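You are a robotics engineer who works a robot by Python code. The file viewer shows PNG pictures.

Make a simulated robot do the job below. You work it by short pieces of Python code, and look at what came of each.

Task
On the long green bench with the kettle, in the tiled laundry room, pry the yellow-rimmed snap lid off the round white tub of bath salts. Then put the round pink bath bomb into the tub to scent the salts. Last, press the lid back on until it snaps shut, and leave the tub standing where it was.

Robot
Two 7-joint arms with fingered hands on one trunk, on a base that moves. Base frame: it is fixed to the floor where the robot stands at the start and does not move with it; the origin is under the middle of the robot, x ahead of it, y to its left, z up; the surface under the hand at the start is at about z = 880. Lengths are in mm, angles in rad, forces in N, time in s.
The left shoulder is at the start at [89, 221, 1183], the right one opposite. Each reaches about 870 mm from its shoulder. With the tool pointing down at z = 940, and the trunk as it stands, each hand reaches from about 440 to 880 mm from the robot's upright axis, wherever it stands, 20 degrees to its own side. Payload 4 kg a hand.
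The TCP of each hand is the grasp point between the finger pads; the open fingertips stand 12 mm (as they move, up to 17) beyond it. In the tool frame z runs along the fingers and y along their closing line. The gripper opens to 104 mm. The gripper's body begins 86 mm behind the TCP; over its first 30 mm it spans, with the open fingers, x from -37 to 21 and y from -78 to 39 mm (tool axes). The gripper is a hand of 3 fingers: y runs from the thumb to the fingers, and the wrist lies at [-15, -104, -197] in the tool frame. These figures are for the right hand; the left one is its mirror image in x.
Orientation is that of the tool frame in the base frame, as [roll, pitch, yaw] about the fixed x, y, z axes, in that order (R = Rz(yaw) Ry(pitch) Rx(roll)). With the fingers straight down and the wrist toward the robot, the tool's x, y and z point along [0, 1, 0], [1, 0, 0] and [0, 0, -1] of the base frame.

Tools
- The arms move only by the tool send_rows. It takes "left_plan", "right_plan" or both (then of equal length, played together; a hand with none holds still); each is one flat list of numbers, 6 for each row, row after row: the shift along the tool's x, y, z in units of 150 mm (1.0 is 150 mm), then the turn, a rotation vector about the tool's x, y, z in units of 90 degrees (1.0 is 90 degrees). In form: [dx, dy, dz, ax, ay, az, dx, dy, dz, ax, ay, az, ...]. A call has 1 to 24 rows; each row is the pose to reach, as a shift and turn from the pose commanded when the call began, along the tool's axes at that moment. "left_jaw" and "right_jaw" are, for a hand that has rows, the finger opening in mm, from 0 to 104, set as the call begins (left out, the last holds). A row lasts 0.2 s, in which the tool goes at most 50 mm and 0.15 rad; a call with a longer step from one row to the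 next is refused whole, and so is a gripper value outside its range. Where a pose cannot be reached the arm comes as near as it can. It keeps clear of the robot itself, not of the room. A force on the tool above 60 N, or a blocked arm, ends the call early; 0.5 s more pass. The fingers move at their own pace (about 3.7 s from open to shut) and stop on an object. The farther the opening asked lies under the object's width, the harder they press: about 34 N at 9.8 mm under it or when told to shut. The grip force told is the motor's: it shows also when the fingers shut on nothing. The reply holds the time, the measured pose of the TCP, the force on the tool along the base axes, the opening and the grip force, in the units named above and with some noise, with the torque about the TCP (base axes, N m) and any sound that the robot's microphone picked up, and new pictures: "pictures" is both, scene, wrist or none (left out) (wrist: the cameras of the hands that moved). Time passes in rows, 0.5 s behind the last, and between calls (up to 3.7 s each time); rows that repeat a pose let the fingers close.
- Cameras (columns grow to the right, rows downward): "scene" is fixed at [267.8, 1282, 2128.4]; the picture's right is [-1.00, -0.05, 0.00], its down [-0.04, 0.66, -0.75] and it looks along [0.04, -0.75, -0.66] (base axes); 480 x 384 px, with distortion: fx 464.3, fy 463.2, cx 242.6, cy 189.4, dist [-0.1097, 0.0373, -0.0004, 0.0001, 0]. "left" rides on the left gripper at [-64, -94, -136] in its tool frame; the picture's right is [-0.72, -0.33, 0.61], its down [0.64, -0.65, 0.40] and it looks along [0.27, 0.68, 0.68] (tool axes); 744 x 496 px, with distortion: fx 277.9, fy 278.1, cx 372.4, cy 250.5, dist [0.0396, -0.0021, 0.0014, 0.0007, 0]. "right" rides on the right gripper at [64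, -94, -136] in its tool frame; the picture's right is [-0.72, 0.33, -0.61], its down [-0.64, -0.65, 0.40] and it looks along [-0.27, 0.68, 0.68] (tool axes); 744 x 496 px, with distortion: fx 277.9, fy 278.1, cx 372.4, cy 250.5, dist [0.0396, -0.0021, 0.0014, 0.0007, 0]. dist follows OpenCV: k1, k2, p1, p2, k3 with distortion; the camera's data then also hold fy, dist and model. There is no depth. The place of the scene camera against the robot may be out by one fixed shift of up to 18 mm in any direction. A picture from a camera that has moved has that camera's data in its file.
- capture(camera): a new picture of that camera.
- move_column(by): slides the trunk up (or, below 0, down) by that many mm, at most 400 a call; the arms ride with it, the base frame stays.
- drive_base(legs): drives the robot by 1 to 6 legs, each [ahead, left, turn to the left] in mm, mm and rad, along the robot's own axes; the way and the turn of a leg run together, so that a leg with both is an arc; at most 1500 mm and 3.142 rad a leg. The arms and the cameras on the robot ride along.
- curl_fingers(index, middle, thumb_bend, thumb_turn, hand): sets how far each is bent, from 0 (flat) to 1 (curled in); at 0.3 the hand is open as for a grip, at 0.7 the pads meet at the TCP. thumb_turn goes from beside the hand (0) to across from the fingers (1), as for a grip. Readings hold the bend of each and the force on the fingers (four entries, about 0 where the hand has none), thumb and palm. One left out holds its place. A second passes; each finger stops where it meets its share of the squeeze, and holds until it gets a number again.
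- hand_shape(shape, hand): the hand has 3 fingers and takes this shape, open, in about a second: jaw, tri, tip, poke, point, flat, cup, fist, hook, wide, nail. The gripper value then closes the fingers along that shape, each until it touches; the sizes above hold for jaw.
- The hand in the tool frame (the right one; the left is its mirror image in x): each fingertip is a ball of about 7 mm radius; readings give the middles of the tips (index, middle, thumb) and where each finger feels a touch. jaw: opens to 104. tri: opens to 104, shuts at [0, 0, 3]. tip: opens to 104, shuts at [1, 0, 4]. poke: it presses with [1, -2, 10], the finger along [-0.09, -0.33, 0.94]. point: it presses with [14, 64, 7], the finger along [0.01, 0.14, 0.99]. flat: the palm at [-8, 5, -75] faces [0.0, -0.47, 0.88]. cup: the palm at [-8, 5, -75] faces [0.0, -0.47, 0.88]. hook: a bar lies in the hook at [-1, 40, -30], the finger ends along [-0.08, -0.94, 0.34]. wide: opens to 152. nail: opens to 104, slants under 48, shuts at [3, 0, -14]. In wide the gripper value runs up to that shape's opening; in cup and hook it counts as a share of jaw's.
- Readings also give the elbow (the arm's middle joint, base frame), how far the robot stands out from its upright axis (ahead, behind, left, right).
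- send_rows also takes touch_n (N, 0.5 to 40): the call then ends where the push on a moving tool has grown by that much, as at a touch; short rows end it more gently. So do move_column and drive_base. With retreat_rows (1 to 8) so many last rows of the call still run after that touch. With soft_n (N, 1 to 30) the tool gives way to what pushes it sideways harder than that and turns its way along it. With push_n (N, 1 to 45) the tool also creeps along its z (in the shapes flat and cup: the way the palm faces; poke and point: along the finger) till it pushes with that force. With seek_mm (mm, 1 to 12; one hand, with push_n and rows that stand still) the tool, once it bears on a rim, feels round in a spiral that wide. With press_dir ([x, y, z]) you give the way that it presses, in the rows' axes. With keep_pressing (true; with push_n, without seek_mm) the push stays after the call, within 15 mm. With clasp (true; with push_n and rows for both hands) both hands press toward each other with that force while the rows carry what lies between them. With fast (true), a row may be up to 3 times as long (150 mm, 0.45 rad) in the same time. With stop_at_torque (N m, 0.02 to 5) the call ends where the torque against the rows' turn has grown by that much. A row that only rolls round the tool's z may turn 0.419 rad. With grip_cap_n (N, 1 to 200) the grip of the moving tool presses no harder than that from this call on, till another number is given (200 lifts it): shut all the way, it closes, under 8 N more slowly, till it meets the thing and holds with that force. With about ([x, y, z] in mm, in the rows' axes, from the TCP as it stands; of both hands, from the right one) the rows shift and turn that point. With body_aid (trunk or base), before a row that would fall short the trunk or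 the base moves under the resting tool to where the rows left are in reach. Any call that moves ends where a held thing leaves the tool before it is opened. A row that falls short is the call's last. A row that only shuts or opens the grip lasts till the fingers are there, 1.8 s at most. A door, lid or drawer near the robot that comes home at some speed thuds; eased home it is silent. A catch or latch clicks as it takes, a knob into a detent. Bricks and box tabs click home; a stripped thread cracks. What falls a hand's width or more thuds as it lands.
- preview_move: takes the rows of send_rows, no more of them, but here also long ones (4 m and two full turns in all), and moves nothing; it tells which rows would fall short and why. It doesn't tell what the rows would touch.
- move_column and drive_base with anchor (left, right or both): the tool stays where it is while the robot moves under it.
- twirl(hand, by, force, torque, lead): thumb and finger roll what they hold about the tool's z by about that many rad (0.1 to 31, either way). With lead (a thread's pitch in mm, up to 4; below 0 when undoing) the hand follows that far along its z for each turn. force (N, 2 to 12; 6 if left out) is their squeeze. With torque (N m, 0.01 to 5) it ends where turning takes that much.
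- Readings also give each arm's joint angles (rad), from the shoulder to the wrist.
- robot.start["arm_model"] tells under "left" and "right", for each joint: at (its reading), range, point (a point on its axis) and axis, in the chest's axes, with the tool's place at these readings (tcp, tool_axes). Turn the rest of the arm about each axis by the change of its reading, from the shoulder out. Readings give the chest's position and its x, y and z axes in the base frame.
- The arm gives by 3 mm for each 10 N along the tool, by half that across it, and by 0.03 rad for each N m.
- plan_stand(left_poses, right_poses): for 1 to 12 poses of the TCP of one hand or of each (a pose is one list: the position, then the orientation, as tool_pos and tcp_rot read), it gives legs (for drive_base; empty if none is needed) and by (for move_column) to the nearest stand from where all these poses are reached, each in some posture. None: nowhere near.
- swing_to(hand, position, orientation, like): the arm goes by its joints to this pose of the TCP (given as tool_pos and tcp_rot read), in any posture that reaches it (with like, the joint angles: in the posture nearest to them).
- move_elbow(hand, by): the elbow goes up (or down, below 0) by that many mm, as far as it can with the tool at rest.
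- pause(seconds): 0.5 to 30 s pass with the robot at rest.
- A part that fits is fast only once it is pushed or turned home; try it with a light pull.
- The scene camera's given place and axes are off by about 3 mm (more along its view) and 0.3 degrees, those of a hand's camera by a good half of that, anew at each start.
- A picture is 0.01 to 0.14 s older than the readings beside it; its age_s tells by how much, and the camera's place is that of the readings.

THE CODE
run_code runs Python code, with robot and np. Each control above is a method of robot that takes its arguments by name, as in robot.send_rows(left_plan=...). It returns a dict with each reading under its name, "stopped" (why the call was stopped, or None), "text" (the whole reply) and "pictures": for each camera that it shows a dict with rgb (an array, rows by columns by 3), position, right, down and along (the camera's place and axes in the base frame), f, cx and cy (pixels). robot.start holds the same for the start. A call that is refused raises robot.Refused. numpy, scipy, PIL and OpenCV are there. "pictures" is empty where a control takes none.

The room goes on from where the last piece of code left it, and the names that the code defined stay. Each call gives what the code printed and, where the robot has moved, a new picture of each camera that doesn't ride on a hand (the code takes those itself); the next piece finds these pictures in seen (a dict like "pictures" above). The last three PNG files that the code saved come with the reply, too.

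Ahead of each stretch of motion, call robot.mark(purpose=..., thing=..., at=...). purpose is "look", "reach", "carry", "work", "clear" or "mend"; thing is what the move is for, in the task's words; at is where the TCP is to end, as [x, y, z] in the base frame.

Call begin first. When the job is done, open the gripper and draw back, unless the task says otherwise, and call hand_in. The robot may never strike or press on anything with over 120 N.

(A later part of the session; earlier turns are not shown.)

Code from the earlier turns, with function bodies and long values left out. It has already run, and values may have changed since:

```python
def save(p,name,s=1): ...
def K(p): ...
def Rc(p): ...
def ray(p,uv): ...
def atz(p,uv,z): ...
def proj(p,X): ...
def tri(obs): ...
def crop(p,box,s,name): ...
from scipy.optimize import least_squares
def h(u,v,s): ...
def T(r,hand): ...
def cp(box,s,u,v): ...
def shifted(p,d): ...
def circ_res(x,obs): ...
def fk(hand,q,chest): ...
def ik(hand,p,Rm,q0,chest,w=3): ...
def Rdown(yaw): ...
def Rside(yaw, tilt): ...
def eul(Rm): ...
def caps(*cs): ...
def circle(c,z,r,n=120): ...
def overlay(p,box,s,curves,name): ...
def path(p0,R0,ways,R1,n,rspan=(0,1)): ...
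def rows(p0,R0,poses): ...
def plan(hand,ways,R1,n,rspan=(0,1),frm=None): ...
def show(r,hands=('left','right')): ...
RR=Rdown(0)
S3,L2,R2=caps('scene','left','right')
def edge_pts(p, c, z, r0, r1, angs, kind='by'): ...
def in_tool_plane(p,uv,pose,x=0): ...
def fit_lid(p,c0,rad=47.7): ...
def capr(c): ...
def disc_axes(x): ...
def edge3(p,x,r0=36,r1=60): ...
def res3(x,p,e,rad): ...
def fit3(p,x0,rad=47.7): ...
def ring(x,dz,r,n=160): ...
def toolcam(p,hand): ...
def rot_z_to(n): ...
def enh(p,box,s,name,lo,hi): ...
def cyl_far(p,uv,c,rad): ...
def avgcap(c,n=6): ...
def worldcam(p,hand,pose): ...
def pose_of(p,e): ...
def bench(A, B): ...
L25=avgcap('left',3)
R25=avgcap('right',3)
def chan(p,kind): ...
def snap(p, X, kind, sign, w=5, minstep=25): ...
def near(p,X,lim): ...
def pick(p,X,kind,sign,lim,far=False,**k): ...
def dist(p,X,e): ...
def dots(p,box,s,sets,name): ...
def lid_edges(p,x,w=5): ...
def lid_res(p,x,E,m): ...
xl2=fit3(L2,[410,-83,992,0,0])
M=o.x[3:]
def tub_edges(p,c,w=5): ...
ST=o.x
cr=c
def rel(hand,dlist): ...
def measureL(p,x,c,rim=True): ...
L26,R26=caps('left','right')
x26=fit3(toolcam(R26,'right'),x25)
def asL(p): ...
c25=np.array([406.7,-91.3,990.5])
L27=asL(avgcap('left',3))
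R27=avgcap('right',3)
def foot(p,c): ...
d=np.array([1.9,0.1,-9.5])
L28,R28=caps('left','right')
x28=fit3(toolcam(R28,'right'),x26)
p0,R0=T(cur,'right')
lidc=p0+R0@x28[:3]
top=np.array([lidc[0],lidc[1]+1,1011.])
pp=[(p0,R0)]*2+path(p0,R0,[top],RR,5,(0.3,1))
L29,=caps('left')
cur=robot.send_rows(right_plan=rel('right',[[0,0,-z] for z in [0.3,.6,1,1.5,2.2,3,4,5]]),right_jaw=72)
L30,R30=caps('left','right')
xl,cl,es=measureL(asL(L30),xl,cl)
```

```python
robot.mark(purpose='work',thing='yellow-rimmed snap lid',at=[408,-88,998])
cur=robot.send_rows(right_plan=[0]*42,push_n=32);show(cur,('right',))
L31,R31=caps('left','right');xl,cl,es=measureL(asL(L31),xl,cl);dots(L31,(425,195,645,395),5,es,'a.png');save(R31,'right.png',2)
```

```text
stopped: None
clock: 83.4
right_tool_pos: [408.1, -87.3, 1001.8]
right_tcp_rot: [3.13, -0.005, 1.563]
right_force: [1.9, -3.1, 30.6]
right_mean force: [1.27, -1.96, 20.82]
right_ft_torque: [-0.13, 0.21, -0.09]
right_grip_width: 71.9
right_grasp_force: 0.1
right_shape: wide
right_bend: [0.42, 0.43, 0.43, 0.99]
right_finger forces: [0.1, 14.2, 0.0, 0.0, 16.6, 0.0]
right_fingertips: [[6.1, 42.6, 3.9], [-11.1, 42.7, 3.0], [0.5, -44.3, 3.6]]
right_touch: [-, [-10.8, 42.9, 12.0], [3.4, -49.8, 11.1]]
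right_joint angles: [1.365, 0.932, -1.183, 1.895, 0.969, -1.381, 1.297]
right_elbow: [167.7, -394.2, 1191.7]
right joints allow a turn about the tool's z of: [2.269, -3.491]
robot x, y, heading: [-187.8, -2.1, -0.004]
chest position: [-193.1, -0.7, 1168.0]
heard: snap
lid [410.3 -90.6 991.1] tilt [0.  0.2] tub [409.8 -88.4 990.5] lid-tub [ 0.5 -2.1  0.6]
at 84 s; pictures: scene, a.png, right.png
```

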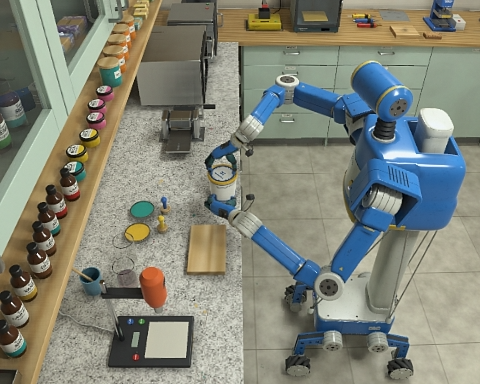

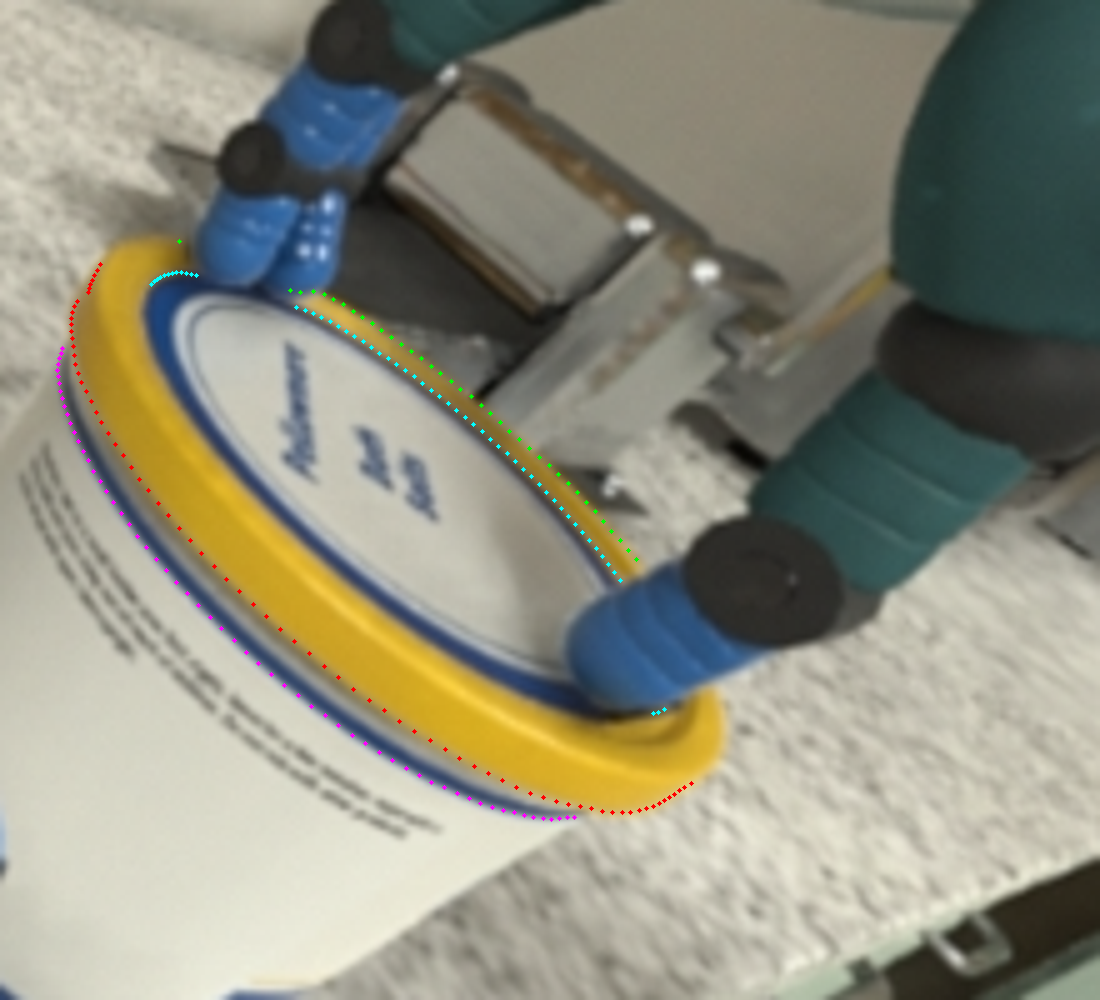

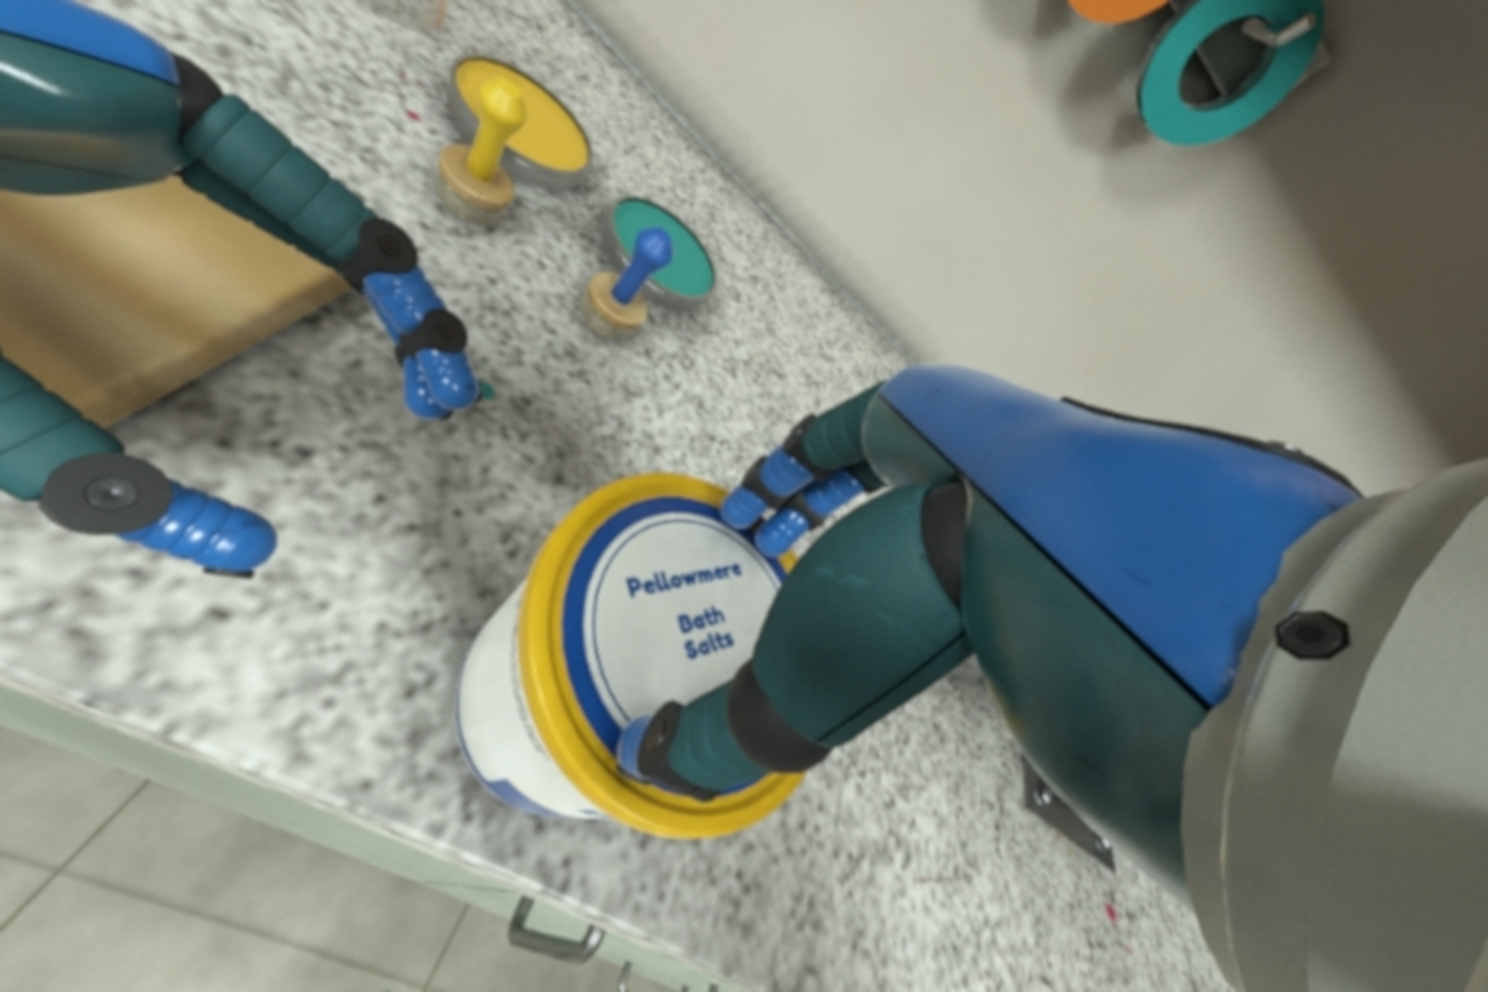

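```python
robot.mark(purpose='clear',thing='yellow-rimmed snap lid',at=[408,-88,1012])
cur=robot.send_rows(right_plan=rel('right',[[0,0,9],[0,0,18],[0,0,23]]));show(cur,('right',))
L32=avgcap('left',3);R32,=caps('right');xl,cl,es=measureL(asL(L32),xl,c25);dots(L32,(425,195,645,395),5,es,'a.png');x32=fit3(toolcam(R32,'right'),[-1,0,24,0,0])
def gap(p,x0):
    x,c,e=measureL(p,x0,np.r_[x0[:2],x0[2]-2]);o=least_squares(lambda v:np.r_[lid_res(p,np.r_[v[:3],0,0],e[:3],M),dist(p,circle(v,v[2]-v[3],ST[1],500),e[3])],np.r_[x[:3],16],loss='cauchy',f_scale=.4);return round(o.x[3],2)
print('label above stripe: at start',gap(L2,xl2),'resting',gap(asL(L29),np.array([407.1,-91,994.2,0,0])),'now',gap(asL(L32),xl))
```

```text
stopped: None
clock: 84.8
right_tool_pos: [406.7, -87.6, 1006.1]
right_tcp_rot: [-3.138, -0.002, 1.568]
right_force: [0.3, 0.4, -0.3]
right_ft_torque: [-0.01, 0.05, -0.01]
right_grip_width: 75.4
right_grasp_force: 0.0
right_shape: wide
right_bend: [0.42, 0.42, 0.41, 0.99]
right_finger forces: [0.0, 0.1, 0.1, 0.1, 0.0, 0.0]
right_fingertips: [[6.1, 42.6, 3.9], [-10.6, 42.8, 3.6], [1.4, -44.0, 4.0]]
right_joint angles: [1.374, 0.939, -1.171, 1.906, 0.993, -1.4, 1.286]
right_elbow: [167.4, -389.5, 1193.3]
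right joints allow a turn about the tool's z of: [2.269, -3.491]
robot x, y, heading: [-187.8, -2.0, -0.003]
chest position: [-188.8, 1.4, 1168.6]
lid [407.1 -91.2 992.4] tilt [0.2 0.1] tub [407.5 -91.1 990.5] lid-tub [-0.4 -0.1  1.9]
  lid [-1.8 -0.7 16.1] normal tilt deg [ 0.3 -0.1] 57 0.03
lid [410.2 -84.4 992.5] tilt [-0.1  0. ] tub [410.5 -84.3 990.6] lid-tub [-0.2 -0.1  1.9]
lid [407.1 -91.  994.2] tilt [-0. -0.] tub [406.9 -89.1 992.2] lid-tub [ 0.2 -1.9  2. ]
lid [407.2 -91.2 992.3] tilt [0.2 0.1] tub [407.6 -91.3 990.4] lid-tub [-0.5  0.   2. ]
label above stripe: at start 15.84 resting 17.02 now 16.0
at 85 s; pictures: scene, a.png
```

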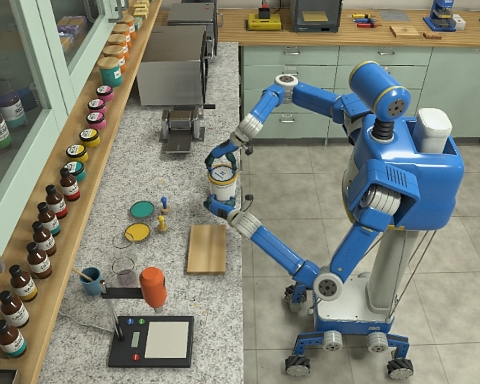

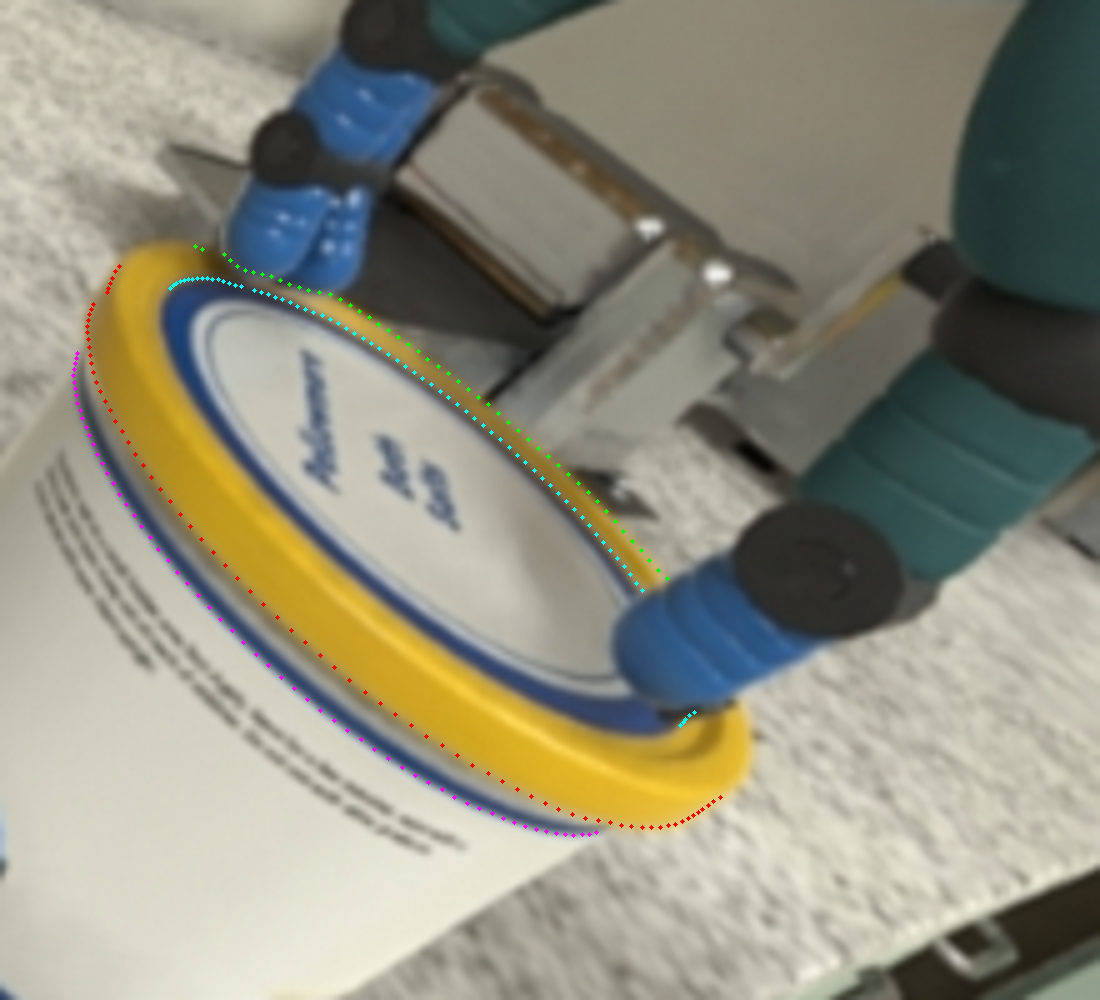

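```python
p0,R0=T(cur,'right');d=x32[:3]-[-1.5,-2.5,-11.5]
robot.mark(purpose='reach',thing='yellow-rimmed snap lid',at=(p0+R0@d).tolist())
tr=lambda L_:[float(x) for v in L_ for x in list(np.array(v,float)/150)+[0,0,0]]
cur=robot.send_rows(right_plan=tr([[d[0]*s,d[1]*s,z] for s,z in zip(np.linspace(.15,1,7),[-3,-4,-4,-3,-1.5,0,2])]),right_jaw=130);print(cur['stopped'],cur['right_grip_width'],cur['right_finger forces'])
assert cur['right_grip_width']>120
cur=robot.send_rows(right_plan=tr([[0,0,(d[2]-2)*s] for s in [.25,.6,.88,1]]));print(cur['stopped'],cur['right_grip_width'],cur['right_finger forces'])
R33,=caps('right');x33=fit3(toolcam(R33,'right'),[-1,-2,-11,0,0])
assert np.abs(x33[:3]-[-1.5,-2.5,-11.5]).max()<3.5
cur=robot.send_rows(right_plan=[0]*6,right_jaw=104,grip_cap_n=6);show(cur,('right',))
L33,=caps('left');xl,cl,es=measureL(asL(L33),xl,c25)
robot.mark(purpose='work',thing='yellow-rimmed snap lid, light pull',at=(T(cur,'right')[0]+[0,0,2]).tolist())
cur=robot.send_rows(right_plan=tr([[0,0,-1.5],[0,0,-3],[0,0,-4],[0,0,-4],[0,0,-4]]));show(cur,('right',))
L34,=caps('left');xl,cl,es=measureL(asL(L34),xl,c25);print(gap(asL(L34),xl));crop(L34,(380,195,645,430),4,'a.png')
```

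```text
None 129.8 [0.1, 0.0, 0.1, 0.0, 0.0, 0.1]
None 129.8 [0.0, 0.1, 0.0, 0.1, 0.1, 0.0]
  lid [ -0.6  -7.8 -17.6] normal tilt deg [ 0.1 -3. ] 54 0.13
Traceback (most recent call last):
  File "code52", line 9, in <module>
    assert np.abs(x33[:3]-[-1.5,-2.5,-11.5]).max()<3.5
           ^^^^^^^^^^^^^^^^^^^^^^^^^^^^^^^^^^^^^^^^^^^
AssertionError
at 88 s; pictures: scene
```

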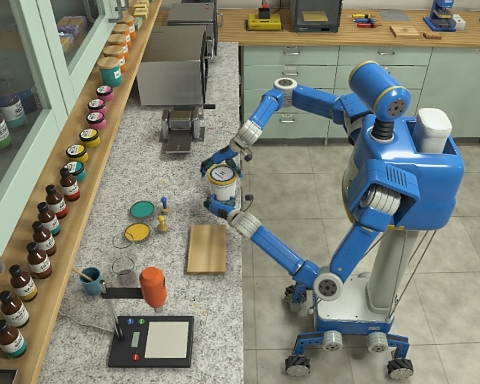

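```python
show(cur,('right',))
R33=avgcap('right',3);L33=avgcap('left',2)
for x0 in [[-1,-2,-11,0,0],[-1,-3,-14,0,0]]: x33=fit3(toolcam(R33,'right'),x0)
Rt=toolcam(R33,'right');e=edge3(Rt,np.array([-1,-3,-13,0,0.]))
o=least_squares(lambda v:res3(np.r_[v,0,0],Rt,e,47.7),[-1,-3,-12],loss='cauchy',f_scale=.15);print(o.x.round(1),np.median(abs(o.fun)));x33=np.r_[o.x,0,0]
xl,cl,es=measureL(asL(L33),xl,c25)
dots(R33,(220,190,470,490),4,[e,proj(Rt,ring(x33,0,47.7))],'a.png');crop(L33,(380,195,645,430),4,'b.png')
```

```text
stopped: None
clock: 88.2
right_tool_pos: [409.7, -86.0, 978.4]
right_tcp_rot: [-3.137, -0.002, 1.568]
right_force: [0.7, 0.2, 0.4]
right_ft_torque: [0.01, 0.0, 0.01]
right_grip_width: 129.8
right_grasp_force: 0.1
right_shape: wide
right_bend: [0.23, 0.23, 0.0, 1.0]
right_finger forces: [0.0, 0.1, 0.0, 0.1, 0.1, 0.0]
right_fingertips: [[6.8, 71.9, -6.2], [-10.5, 71.8, -4.4], [-0.9, -72.4, -4.9]]
right_joint angles: [1.328, 0.922, -1.194, 1.897, 0.937, -1.368, 1.3]
right_elbow: [167.3, -394.5, 1181.8]
right joints allow a turn about the tool's z of: [2.269, -3.491]
robot x, y, heading: [-187.8, -2.1, -0.004]
chest position: [-188.7, 1.2, 1168.7]
  lid [ -0.6  -7.8 -17.7] normal tilt deg [ 0.2 -2.9] 54 0.13
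  lid [ -0.6  -7.8 -17.7] normal tilt deg [ 0.2 -2.9] 54 0.13
[ -1.7  -2.9 -10.9] 0.05333955812384161
lid [407.5 -90.7 992.9] tilt [-0.1  0. ] tub [408.  -91.5 990.5] lid-tub [-0.6  0.8  2.4]
at 91 s; pictures: a.png, b.png
```

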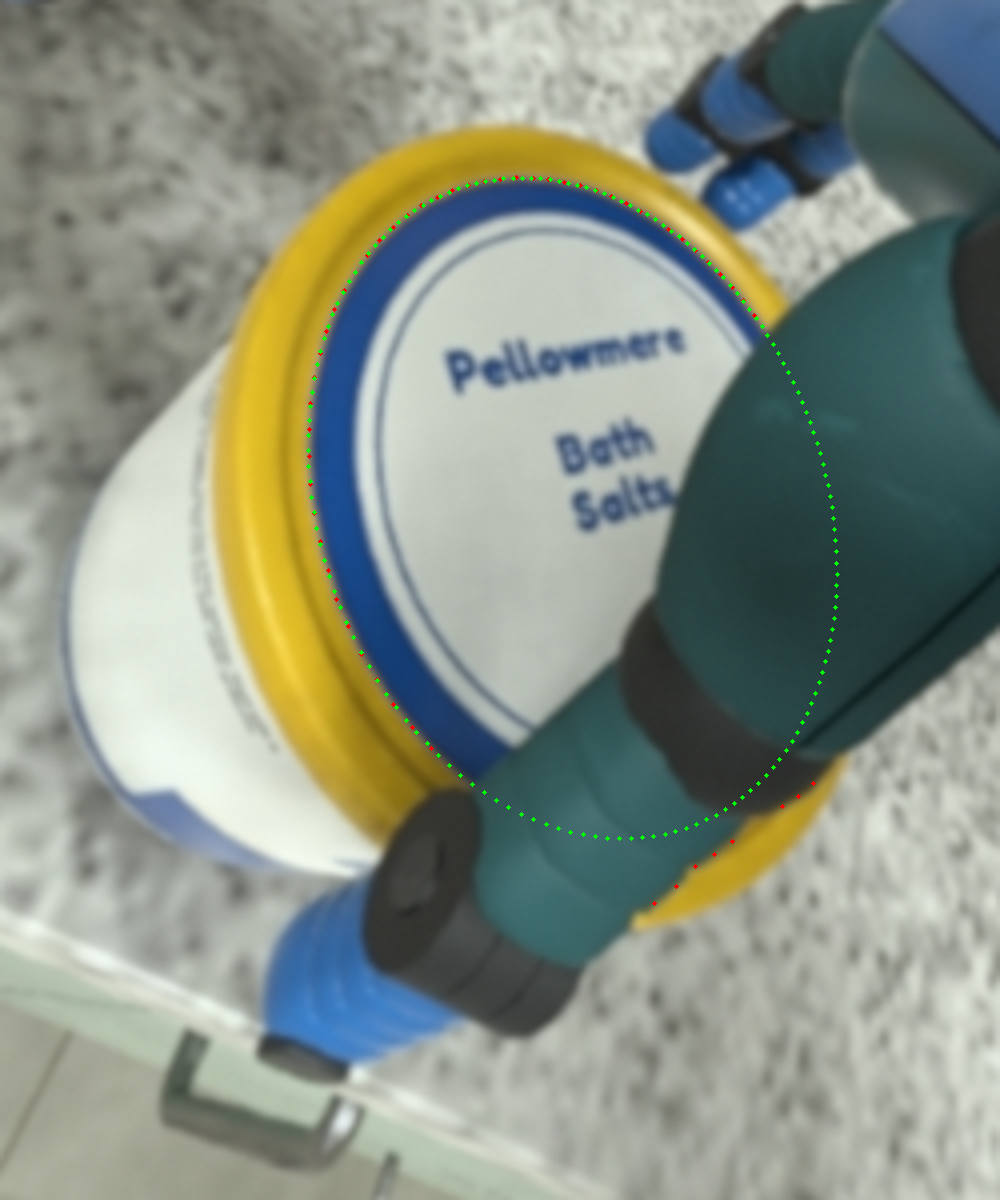

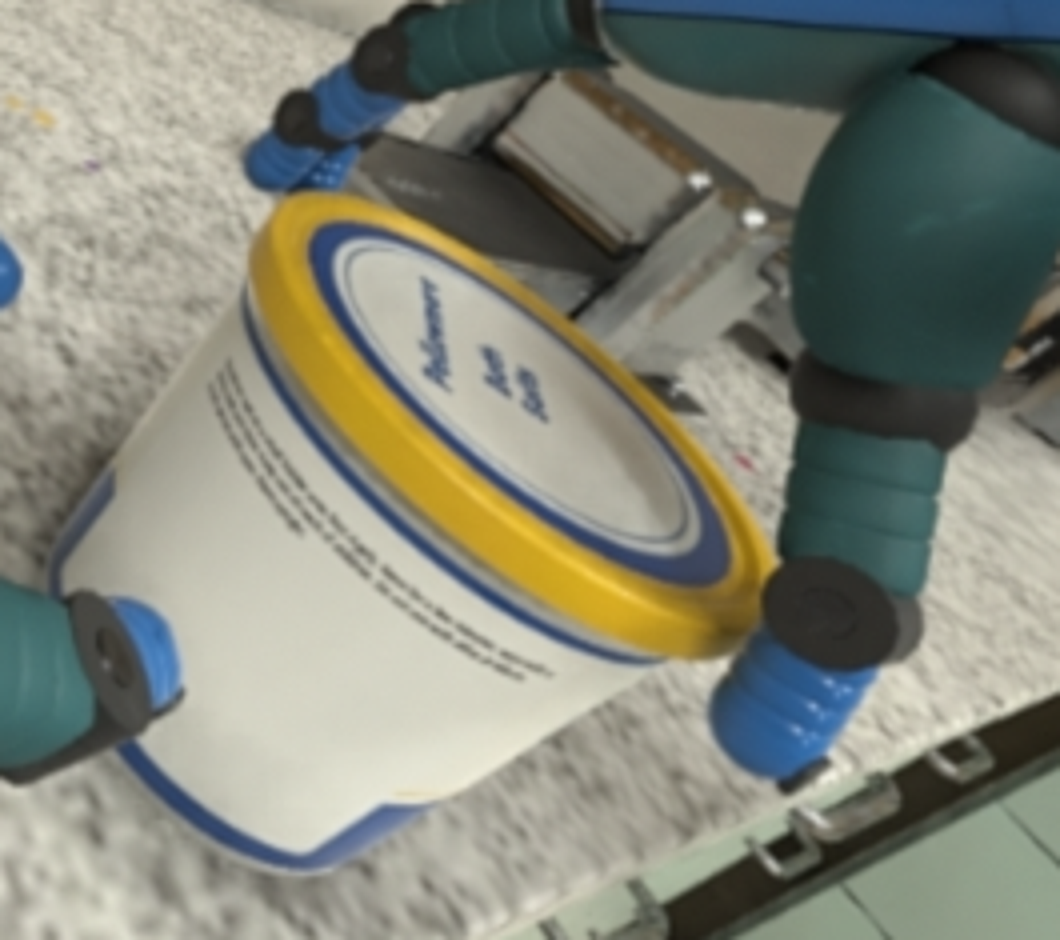

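```python
robot.mark(purpose='work',thing='yellow-rimmed snap lid',at=(T(cur,'right')[0]+[0,0,3]).tolist())
cur=robot.send_rows(right_plan=[0]*6,right_jaw=104,grip_cap_n=6);show(cur,('right',))
cur=robot.send_rows(right_plan=tr([[0,0,-1.5],[0,0,-3],[0,0,-4.5],[0,0,-4.5],[0,0,-4.5]]));show(cur,('right',))
L34,=caps('left');xl,cl,es=measureL(asL(L34),xl,c25);print(gap(asL(L34),xl));crop(L34,(380,195,645,430),4,'a.png')
```

```text
stopped: None
clock: 91.7
right_tool_pos: [410.9, -87.3, 981.1]
right_tcp_rot: [-3.137, -0.003, 1.57]
right_force: [-0.5, 0.5, 2.3]
right_mean force: [-0.22, 0.03, 2.35]
right_ft_torque: [0.0, 0.16, 0.02]
right_grip_width: 108.7
right_grasp_force: 5.9
right_shape: wide
right_bend: [0.28, 0.28, 0.14, 0.97]
right_finger forces: [6.9, 1.7, 0.0, 0.1, 9.6, 0.0]
right_fingertips: [[6.4, 64.3, 0.4], [-11.3, 61.6, 1.8], [0.6, -66.7, -0.6]]
right_touch: [[5.9, 55.4, -10.6], [-10.3, 57.6, -1.2], [-0.1, -58.8, -9.7]]
right_joint angles: [1.33, 0.922, -1.192, 1.895, 0.941, -1.368, 1.299]
right_elbow: [167.3, -394.5, 1181.8]
right joints allow a turn about the tool's z of: [2.269, -3.491]
robot x, y, heading: [-187.8, -2.1, -0.004]
chest position: [-189.3, -0.0, 1168.6]
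stopped: None
clock: 92.8
right_tool_pos: [408.7, -87.6, 982.2]
right_tcp_rot: [-3.133, -0.002, 1.569]
right_force: [-0.9, 0.3, -0.4]
right_mean force: [-0.82, -0.1, -1.31]
right_ft_torque: [0.0, 0.17, -0.01]
right_grip_width: 108.2
right_grasp_force: 5.7
right_shape: wide
right_bend: [0.28, 0.28, 0.15, 0.97]
right_finger forces: [6.9, 2.4, 0.0, 0.0, 9.6, 0.0]
right_fingertips: [[6.5, 62.9, -0.2], [-11.3, 61.6, 1.8], [0.6, -66.7, -0.6]]
right_touch: [[5.7, 56.8, -9.7], [-9.9, 58.6, -1.7], [0.1, -58.0, -7.8]]
right_joint angles: [1.333, 0.922, -1.189, 1.897, 0.949, -1.375, 1.297]
right_elbow: [167.0, -395.3, 1181.9]
right joints allow a turn about the tool's z of: [2.269, -3.491]
robot x, y, heading: [-187.8, -2.1, -0.004]
chest position: [-188.9, 0.7, 1168.1]
lid [408.6 -91.5 992.9] tilt [-0.7  0.2] tub [408.5 -91.9 990.5] lid-tub [0.1 0.4 2.4]
lid [408.6 -91.5 992.9] tilt [-0.7  0.2] tub [408.2 -91.3 990.9] lid-tub [ 0.3 -0.2  2. ]
15.78
at 93 s; pictures: scene, a.png
```

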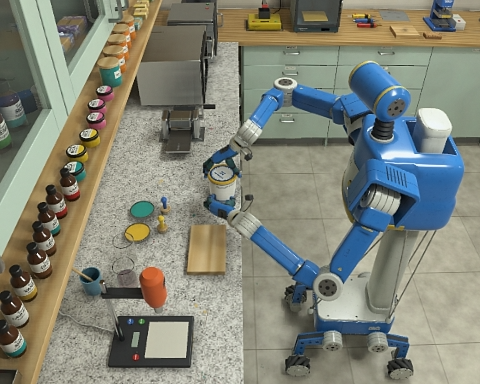

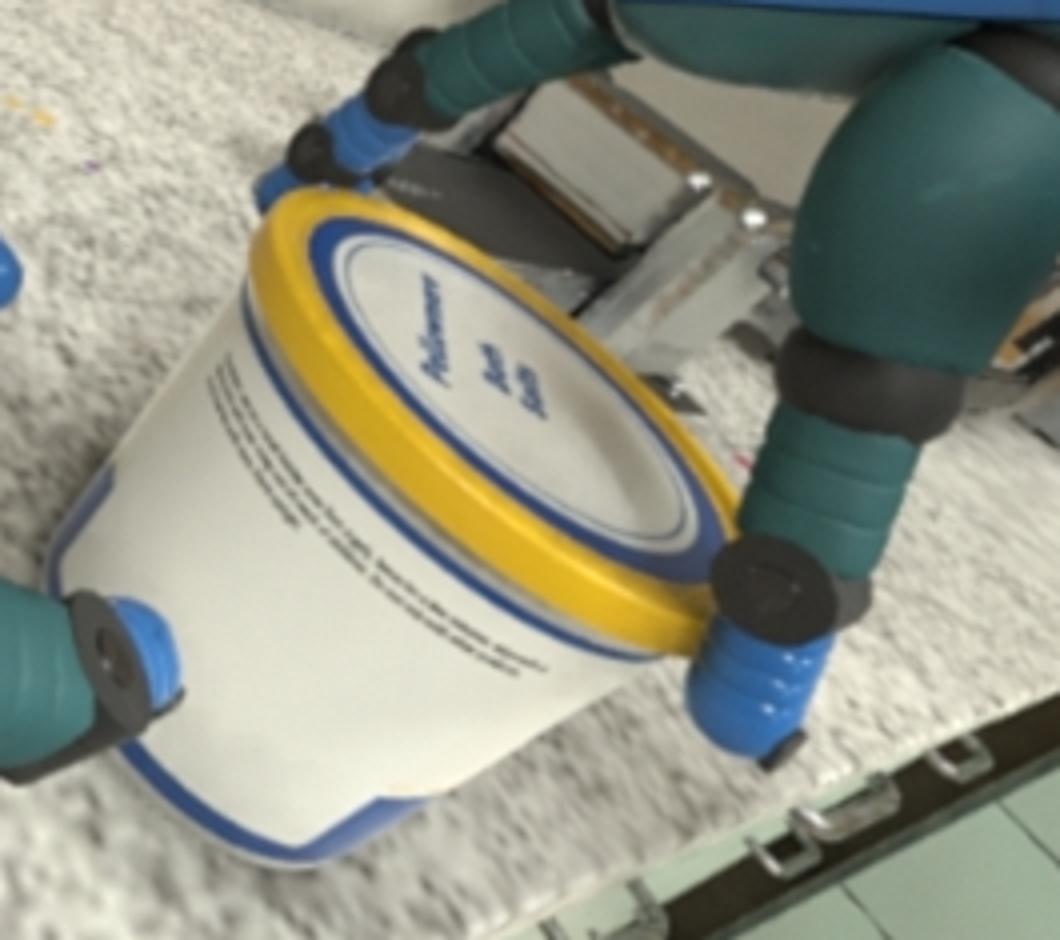

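```python
endR=np.array([395,-150,1110.]);endL=np.array([385,110,1040.])
robot.mark(purpose='clear',thing='tub of bath salts',at=endR.tolist())
cur=robot.send_rows(right_plan=tr([[0,0,1.5],[0,0,2]]),right_jaw=132);print(cur['right_grip_width'],cur['right_finger forces'])
assert max(cur['right_finger forces'])<.6
p0,R0=T(cur,'right')
cur=robot.send_rows(right_plan=plan('right',[p0+[0,-2,30],p0+[-4,-22,80],endR],None,8),left_plan=plan('left',[endL],None,8),left_jaw=100);show(cur)
S35,L35,R35=avgcap('scene',3),*caps('left','right')
fit3(R35,[408,-89,990,0,0]);fit3(L35,[408,-90,992,0,0])
save(S35,'a.png',3);save(L35,'left.png',2);save(R35,'right.png',2)
```

```text
133.9 [0.0, 0.0, 0.0, 0.0, 0.0, 0.0]
stopped: None
clock: 96.0
left_tool_pos: [383.5, 111.3, 1041.1]
left_tcp_rot: [3.139, 1.225, 1.569]
left_force: [-0.8, -0.2, -0.4]
left_ft_torque: [0.06, -0.03, -0.02]
left_grip_width: 95.1
left_grasp_force: 0.0
left_shape: wide
left_bend: [0.32, 0.32, 0.35, 0.98]
left_finger forces: [0.0, 0.0, 0.0, 0.1, 0.0, 0.0]
left_fingertips: [[-5.8, 57.0, 3.3], [10.4, 56.6, 4.3], [-0.1, -57.9, 1.6]]
left_joint angles: [0.337, 0.653, -0.075, 1.972, 1.326, -0.935, 0.909]
left_elbow: [15.5, 408.1, 940.8]
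right_tool_pos: [394.5, -149.9, 1108.8]
right_tcp_rot: [-3.14, -0.003, 1.567]
right_force: [0.2, -0.2, 0.0]
right_ft_torque: [-0.01, -0.01, 0.0]
right_grip_width: 132.2
right_grasp_force: 0.1
right_shape: wide
right_bend: [0.22, 0.22, 0.0, 1.0]
right_finger forces: [0.1, 0.1, 0.0, 0.1, 0.1, 0.0]
right_fingertips: [[6.0, 73.0, -5.6], [-11.6, 73.3, -3.9], [0.2, -73.6, -7.0]]
right_joint angles: [1.454, 1.147, -1.018, 1.937, 1.229, -1.471, 1.108]
right_elbow: [127.2, -434.7, 1241.7]
left joints allow a turn about the tool's z of: [3.316, -2.967]
right joints allow a turn about the tool's z of: [2.618, -2.793]
robot x, y, heading: [-187.8, -2.1, -0.004]
chest position: [-189.1, 0.9, 1168.6]
  lid [407.6 -88.2 990.6] normal tilt deg [-0.  -0.3] 90 0.03
  lid [408.2 -90.3 992.8] normal tilt deg [-0.2  0.5] 68 0.05
at 96 s; pictures: scene, a.png, left.png, right.png
```

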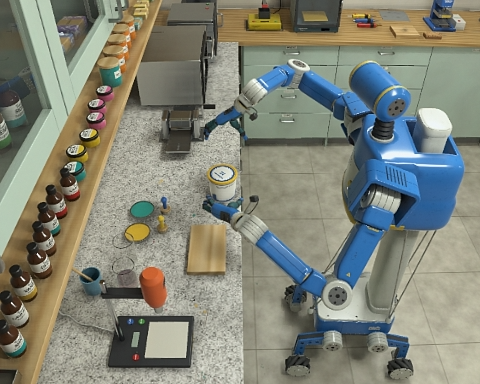

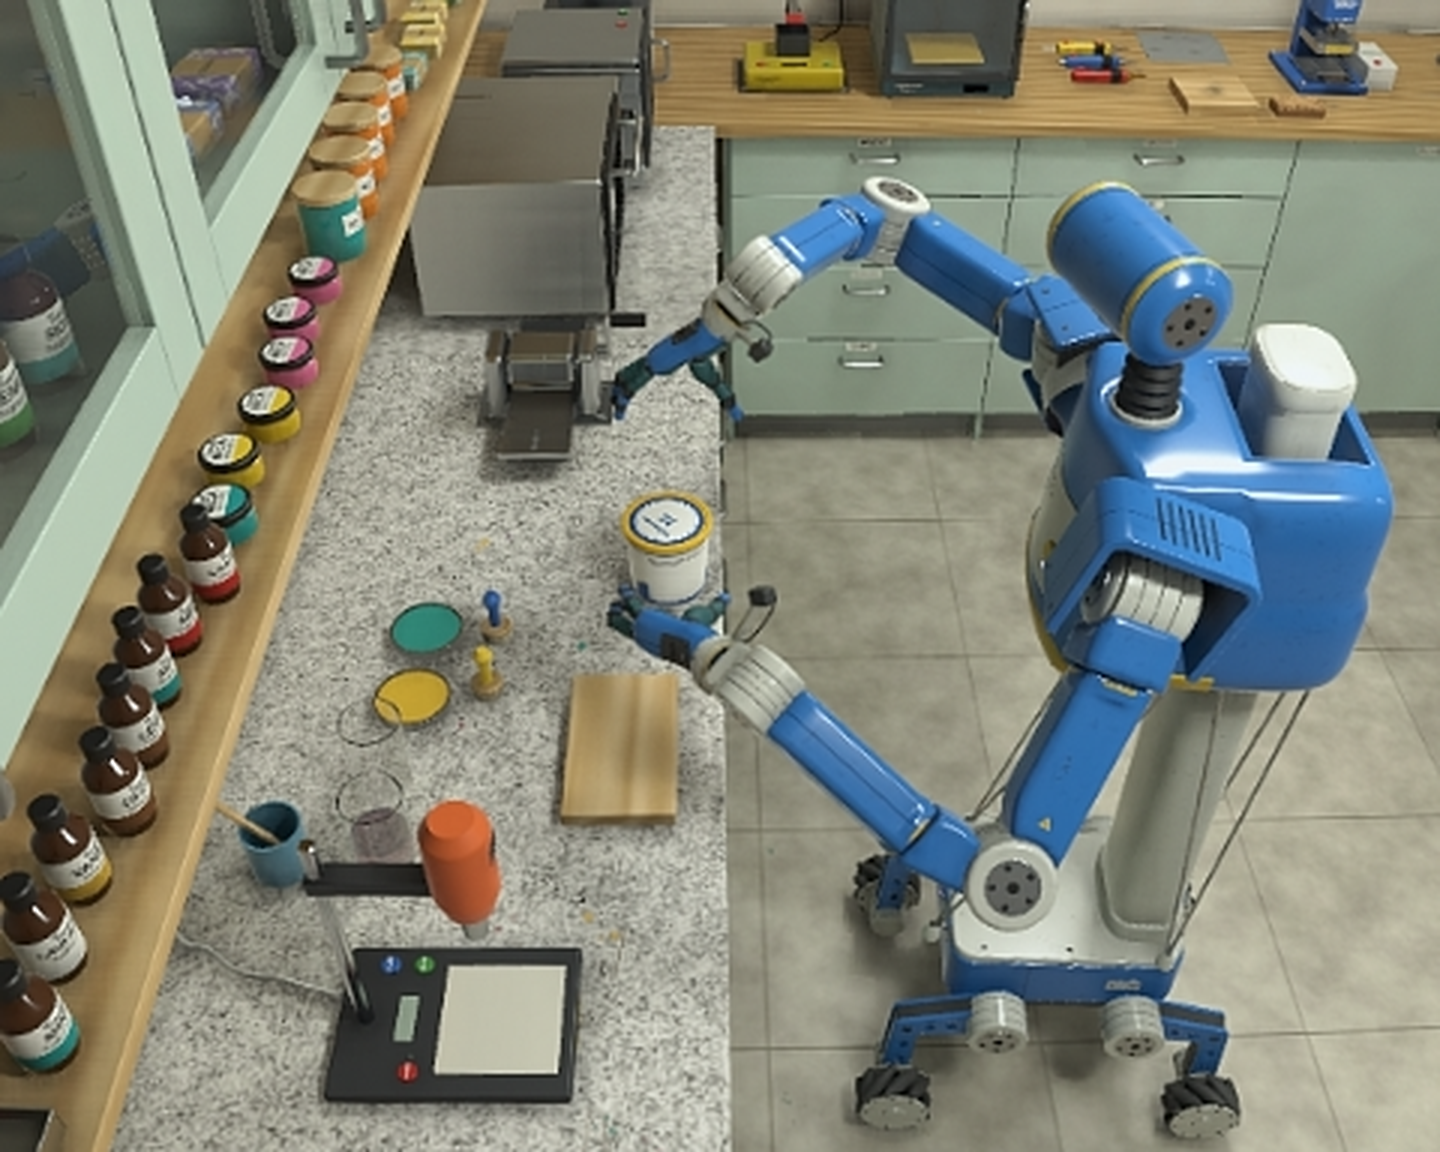

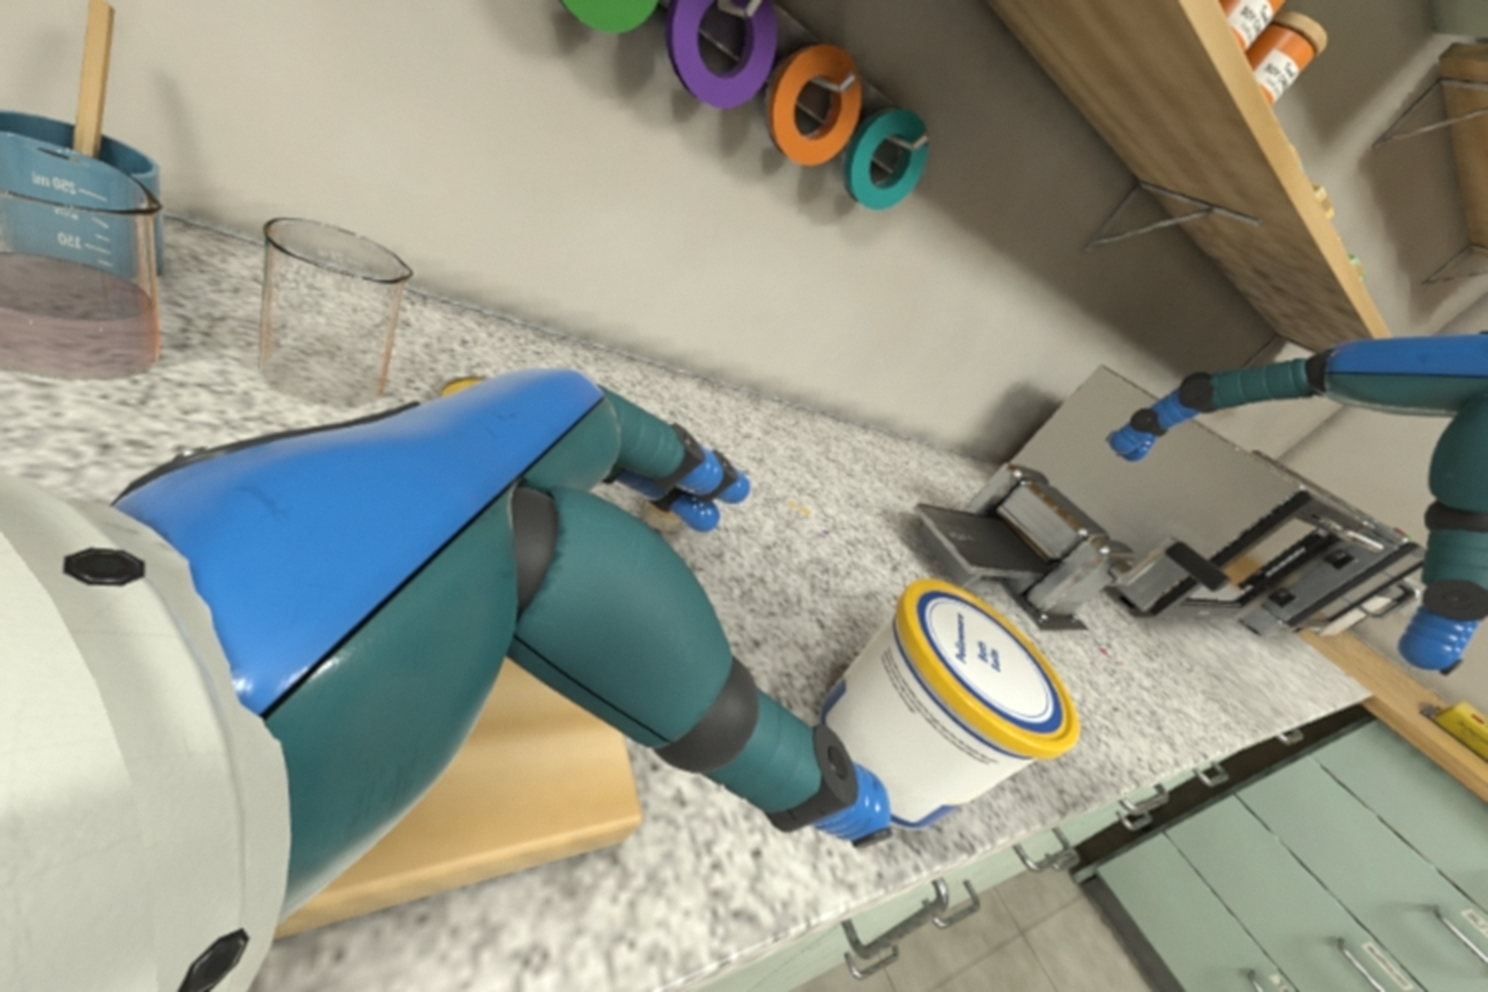

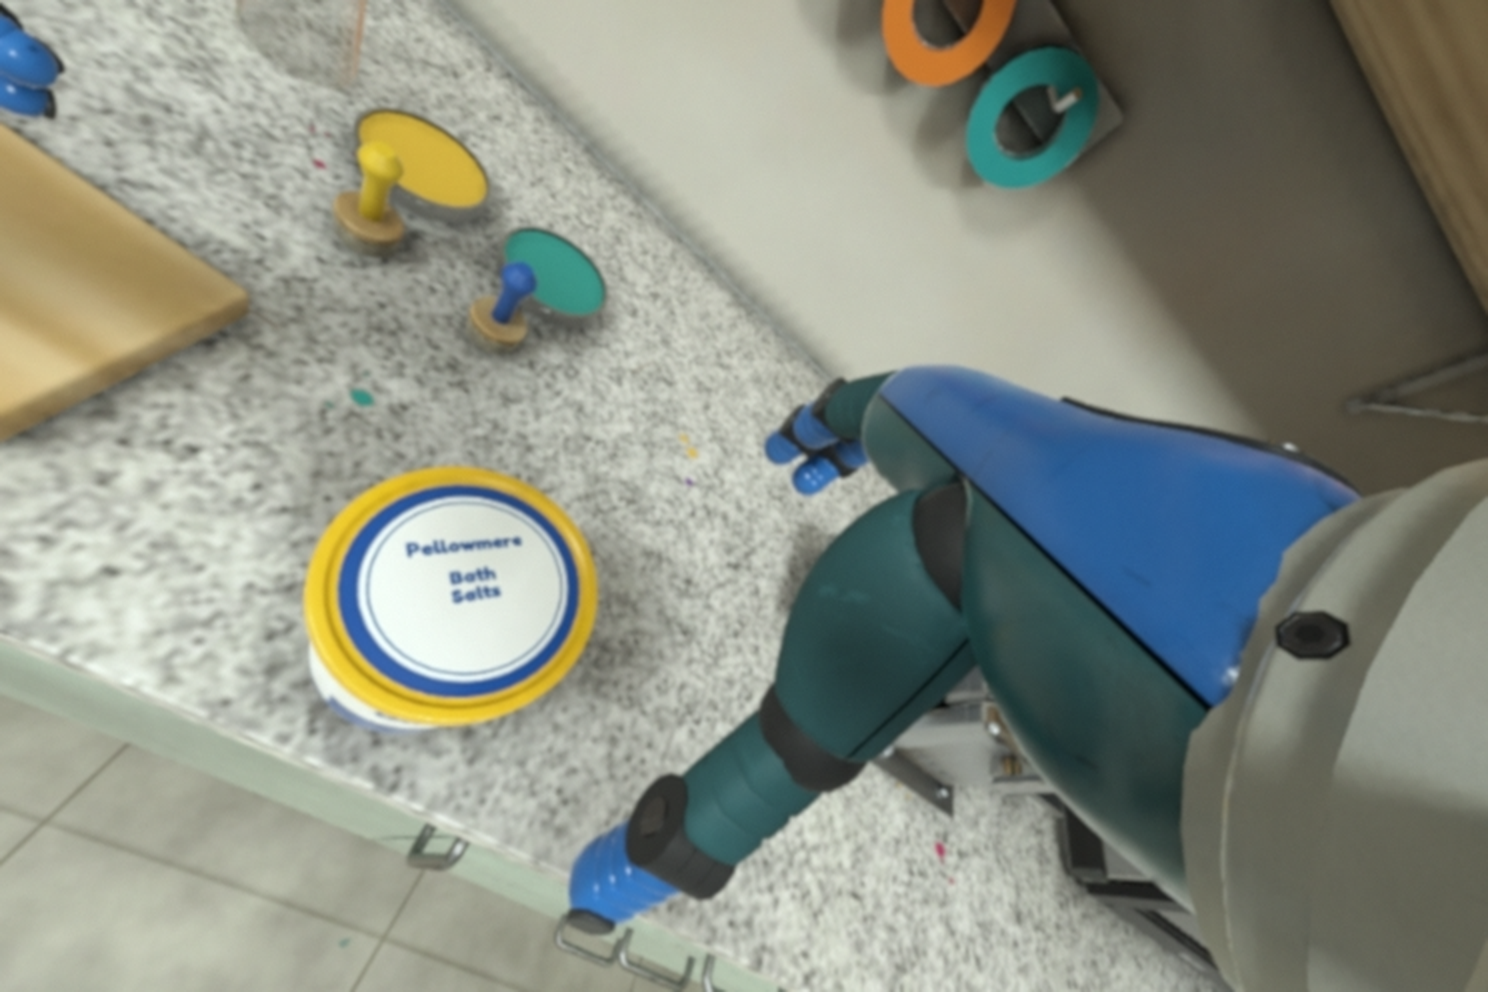

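Request:
hand_in()

```text
Handed in.
```

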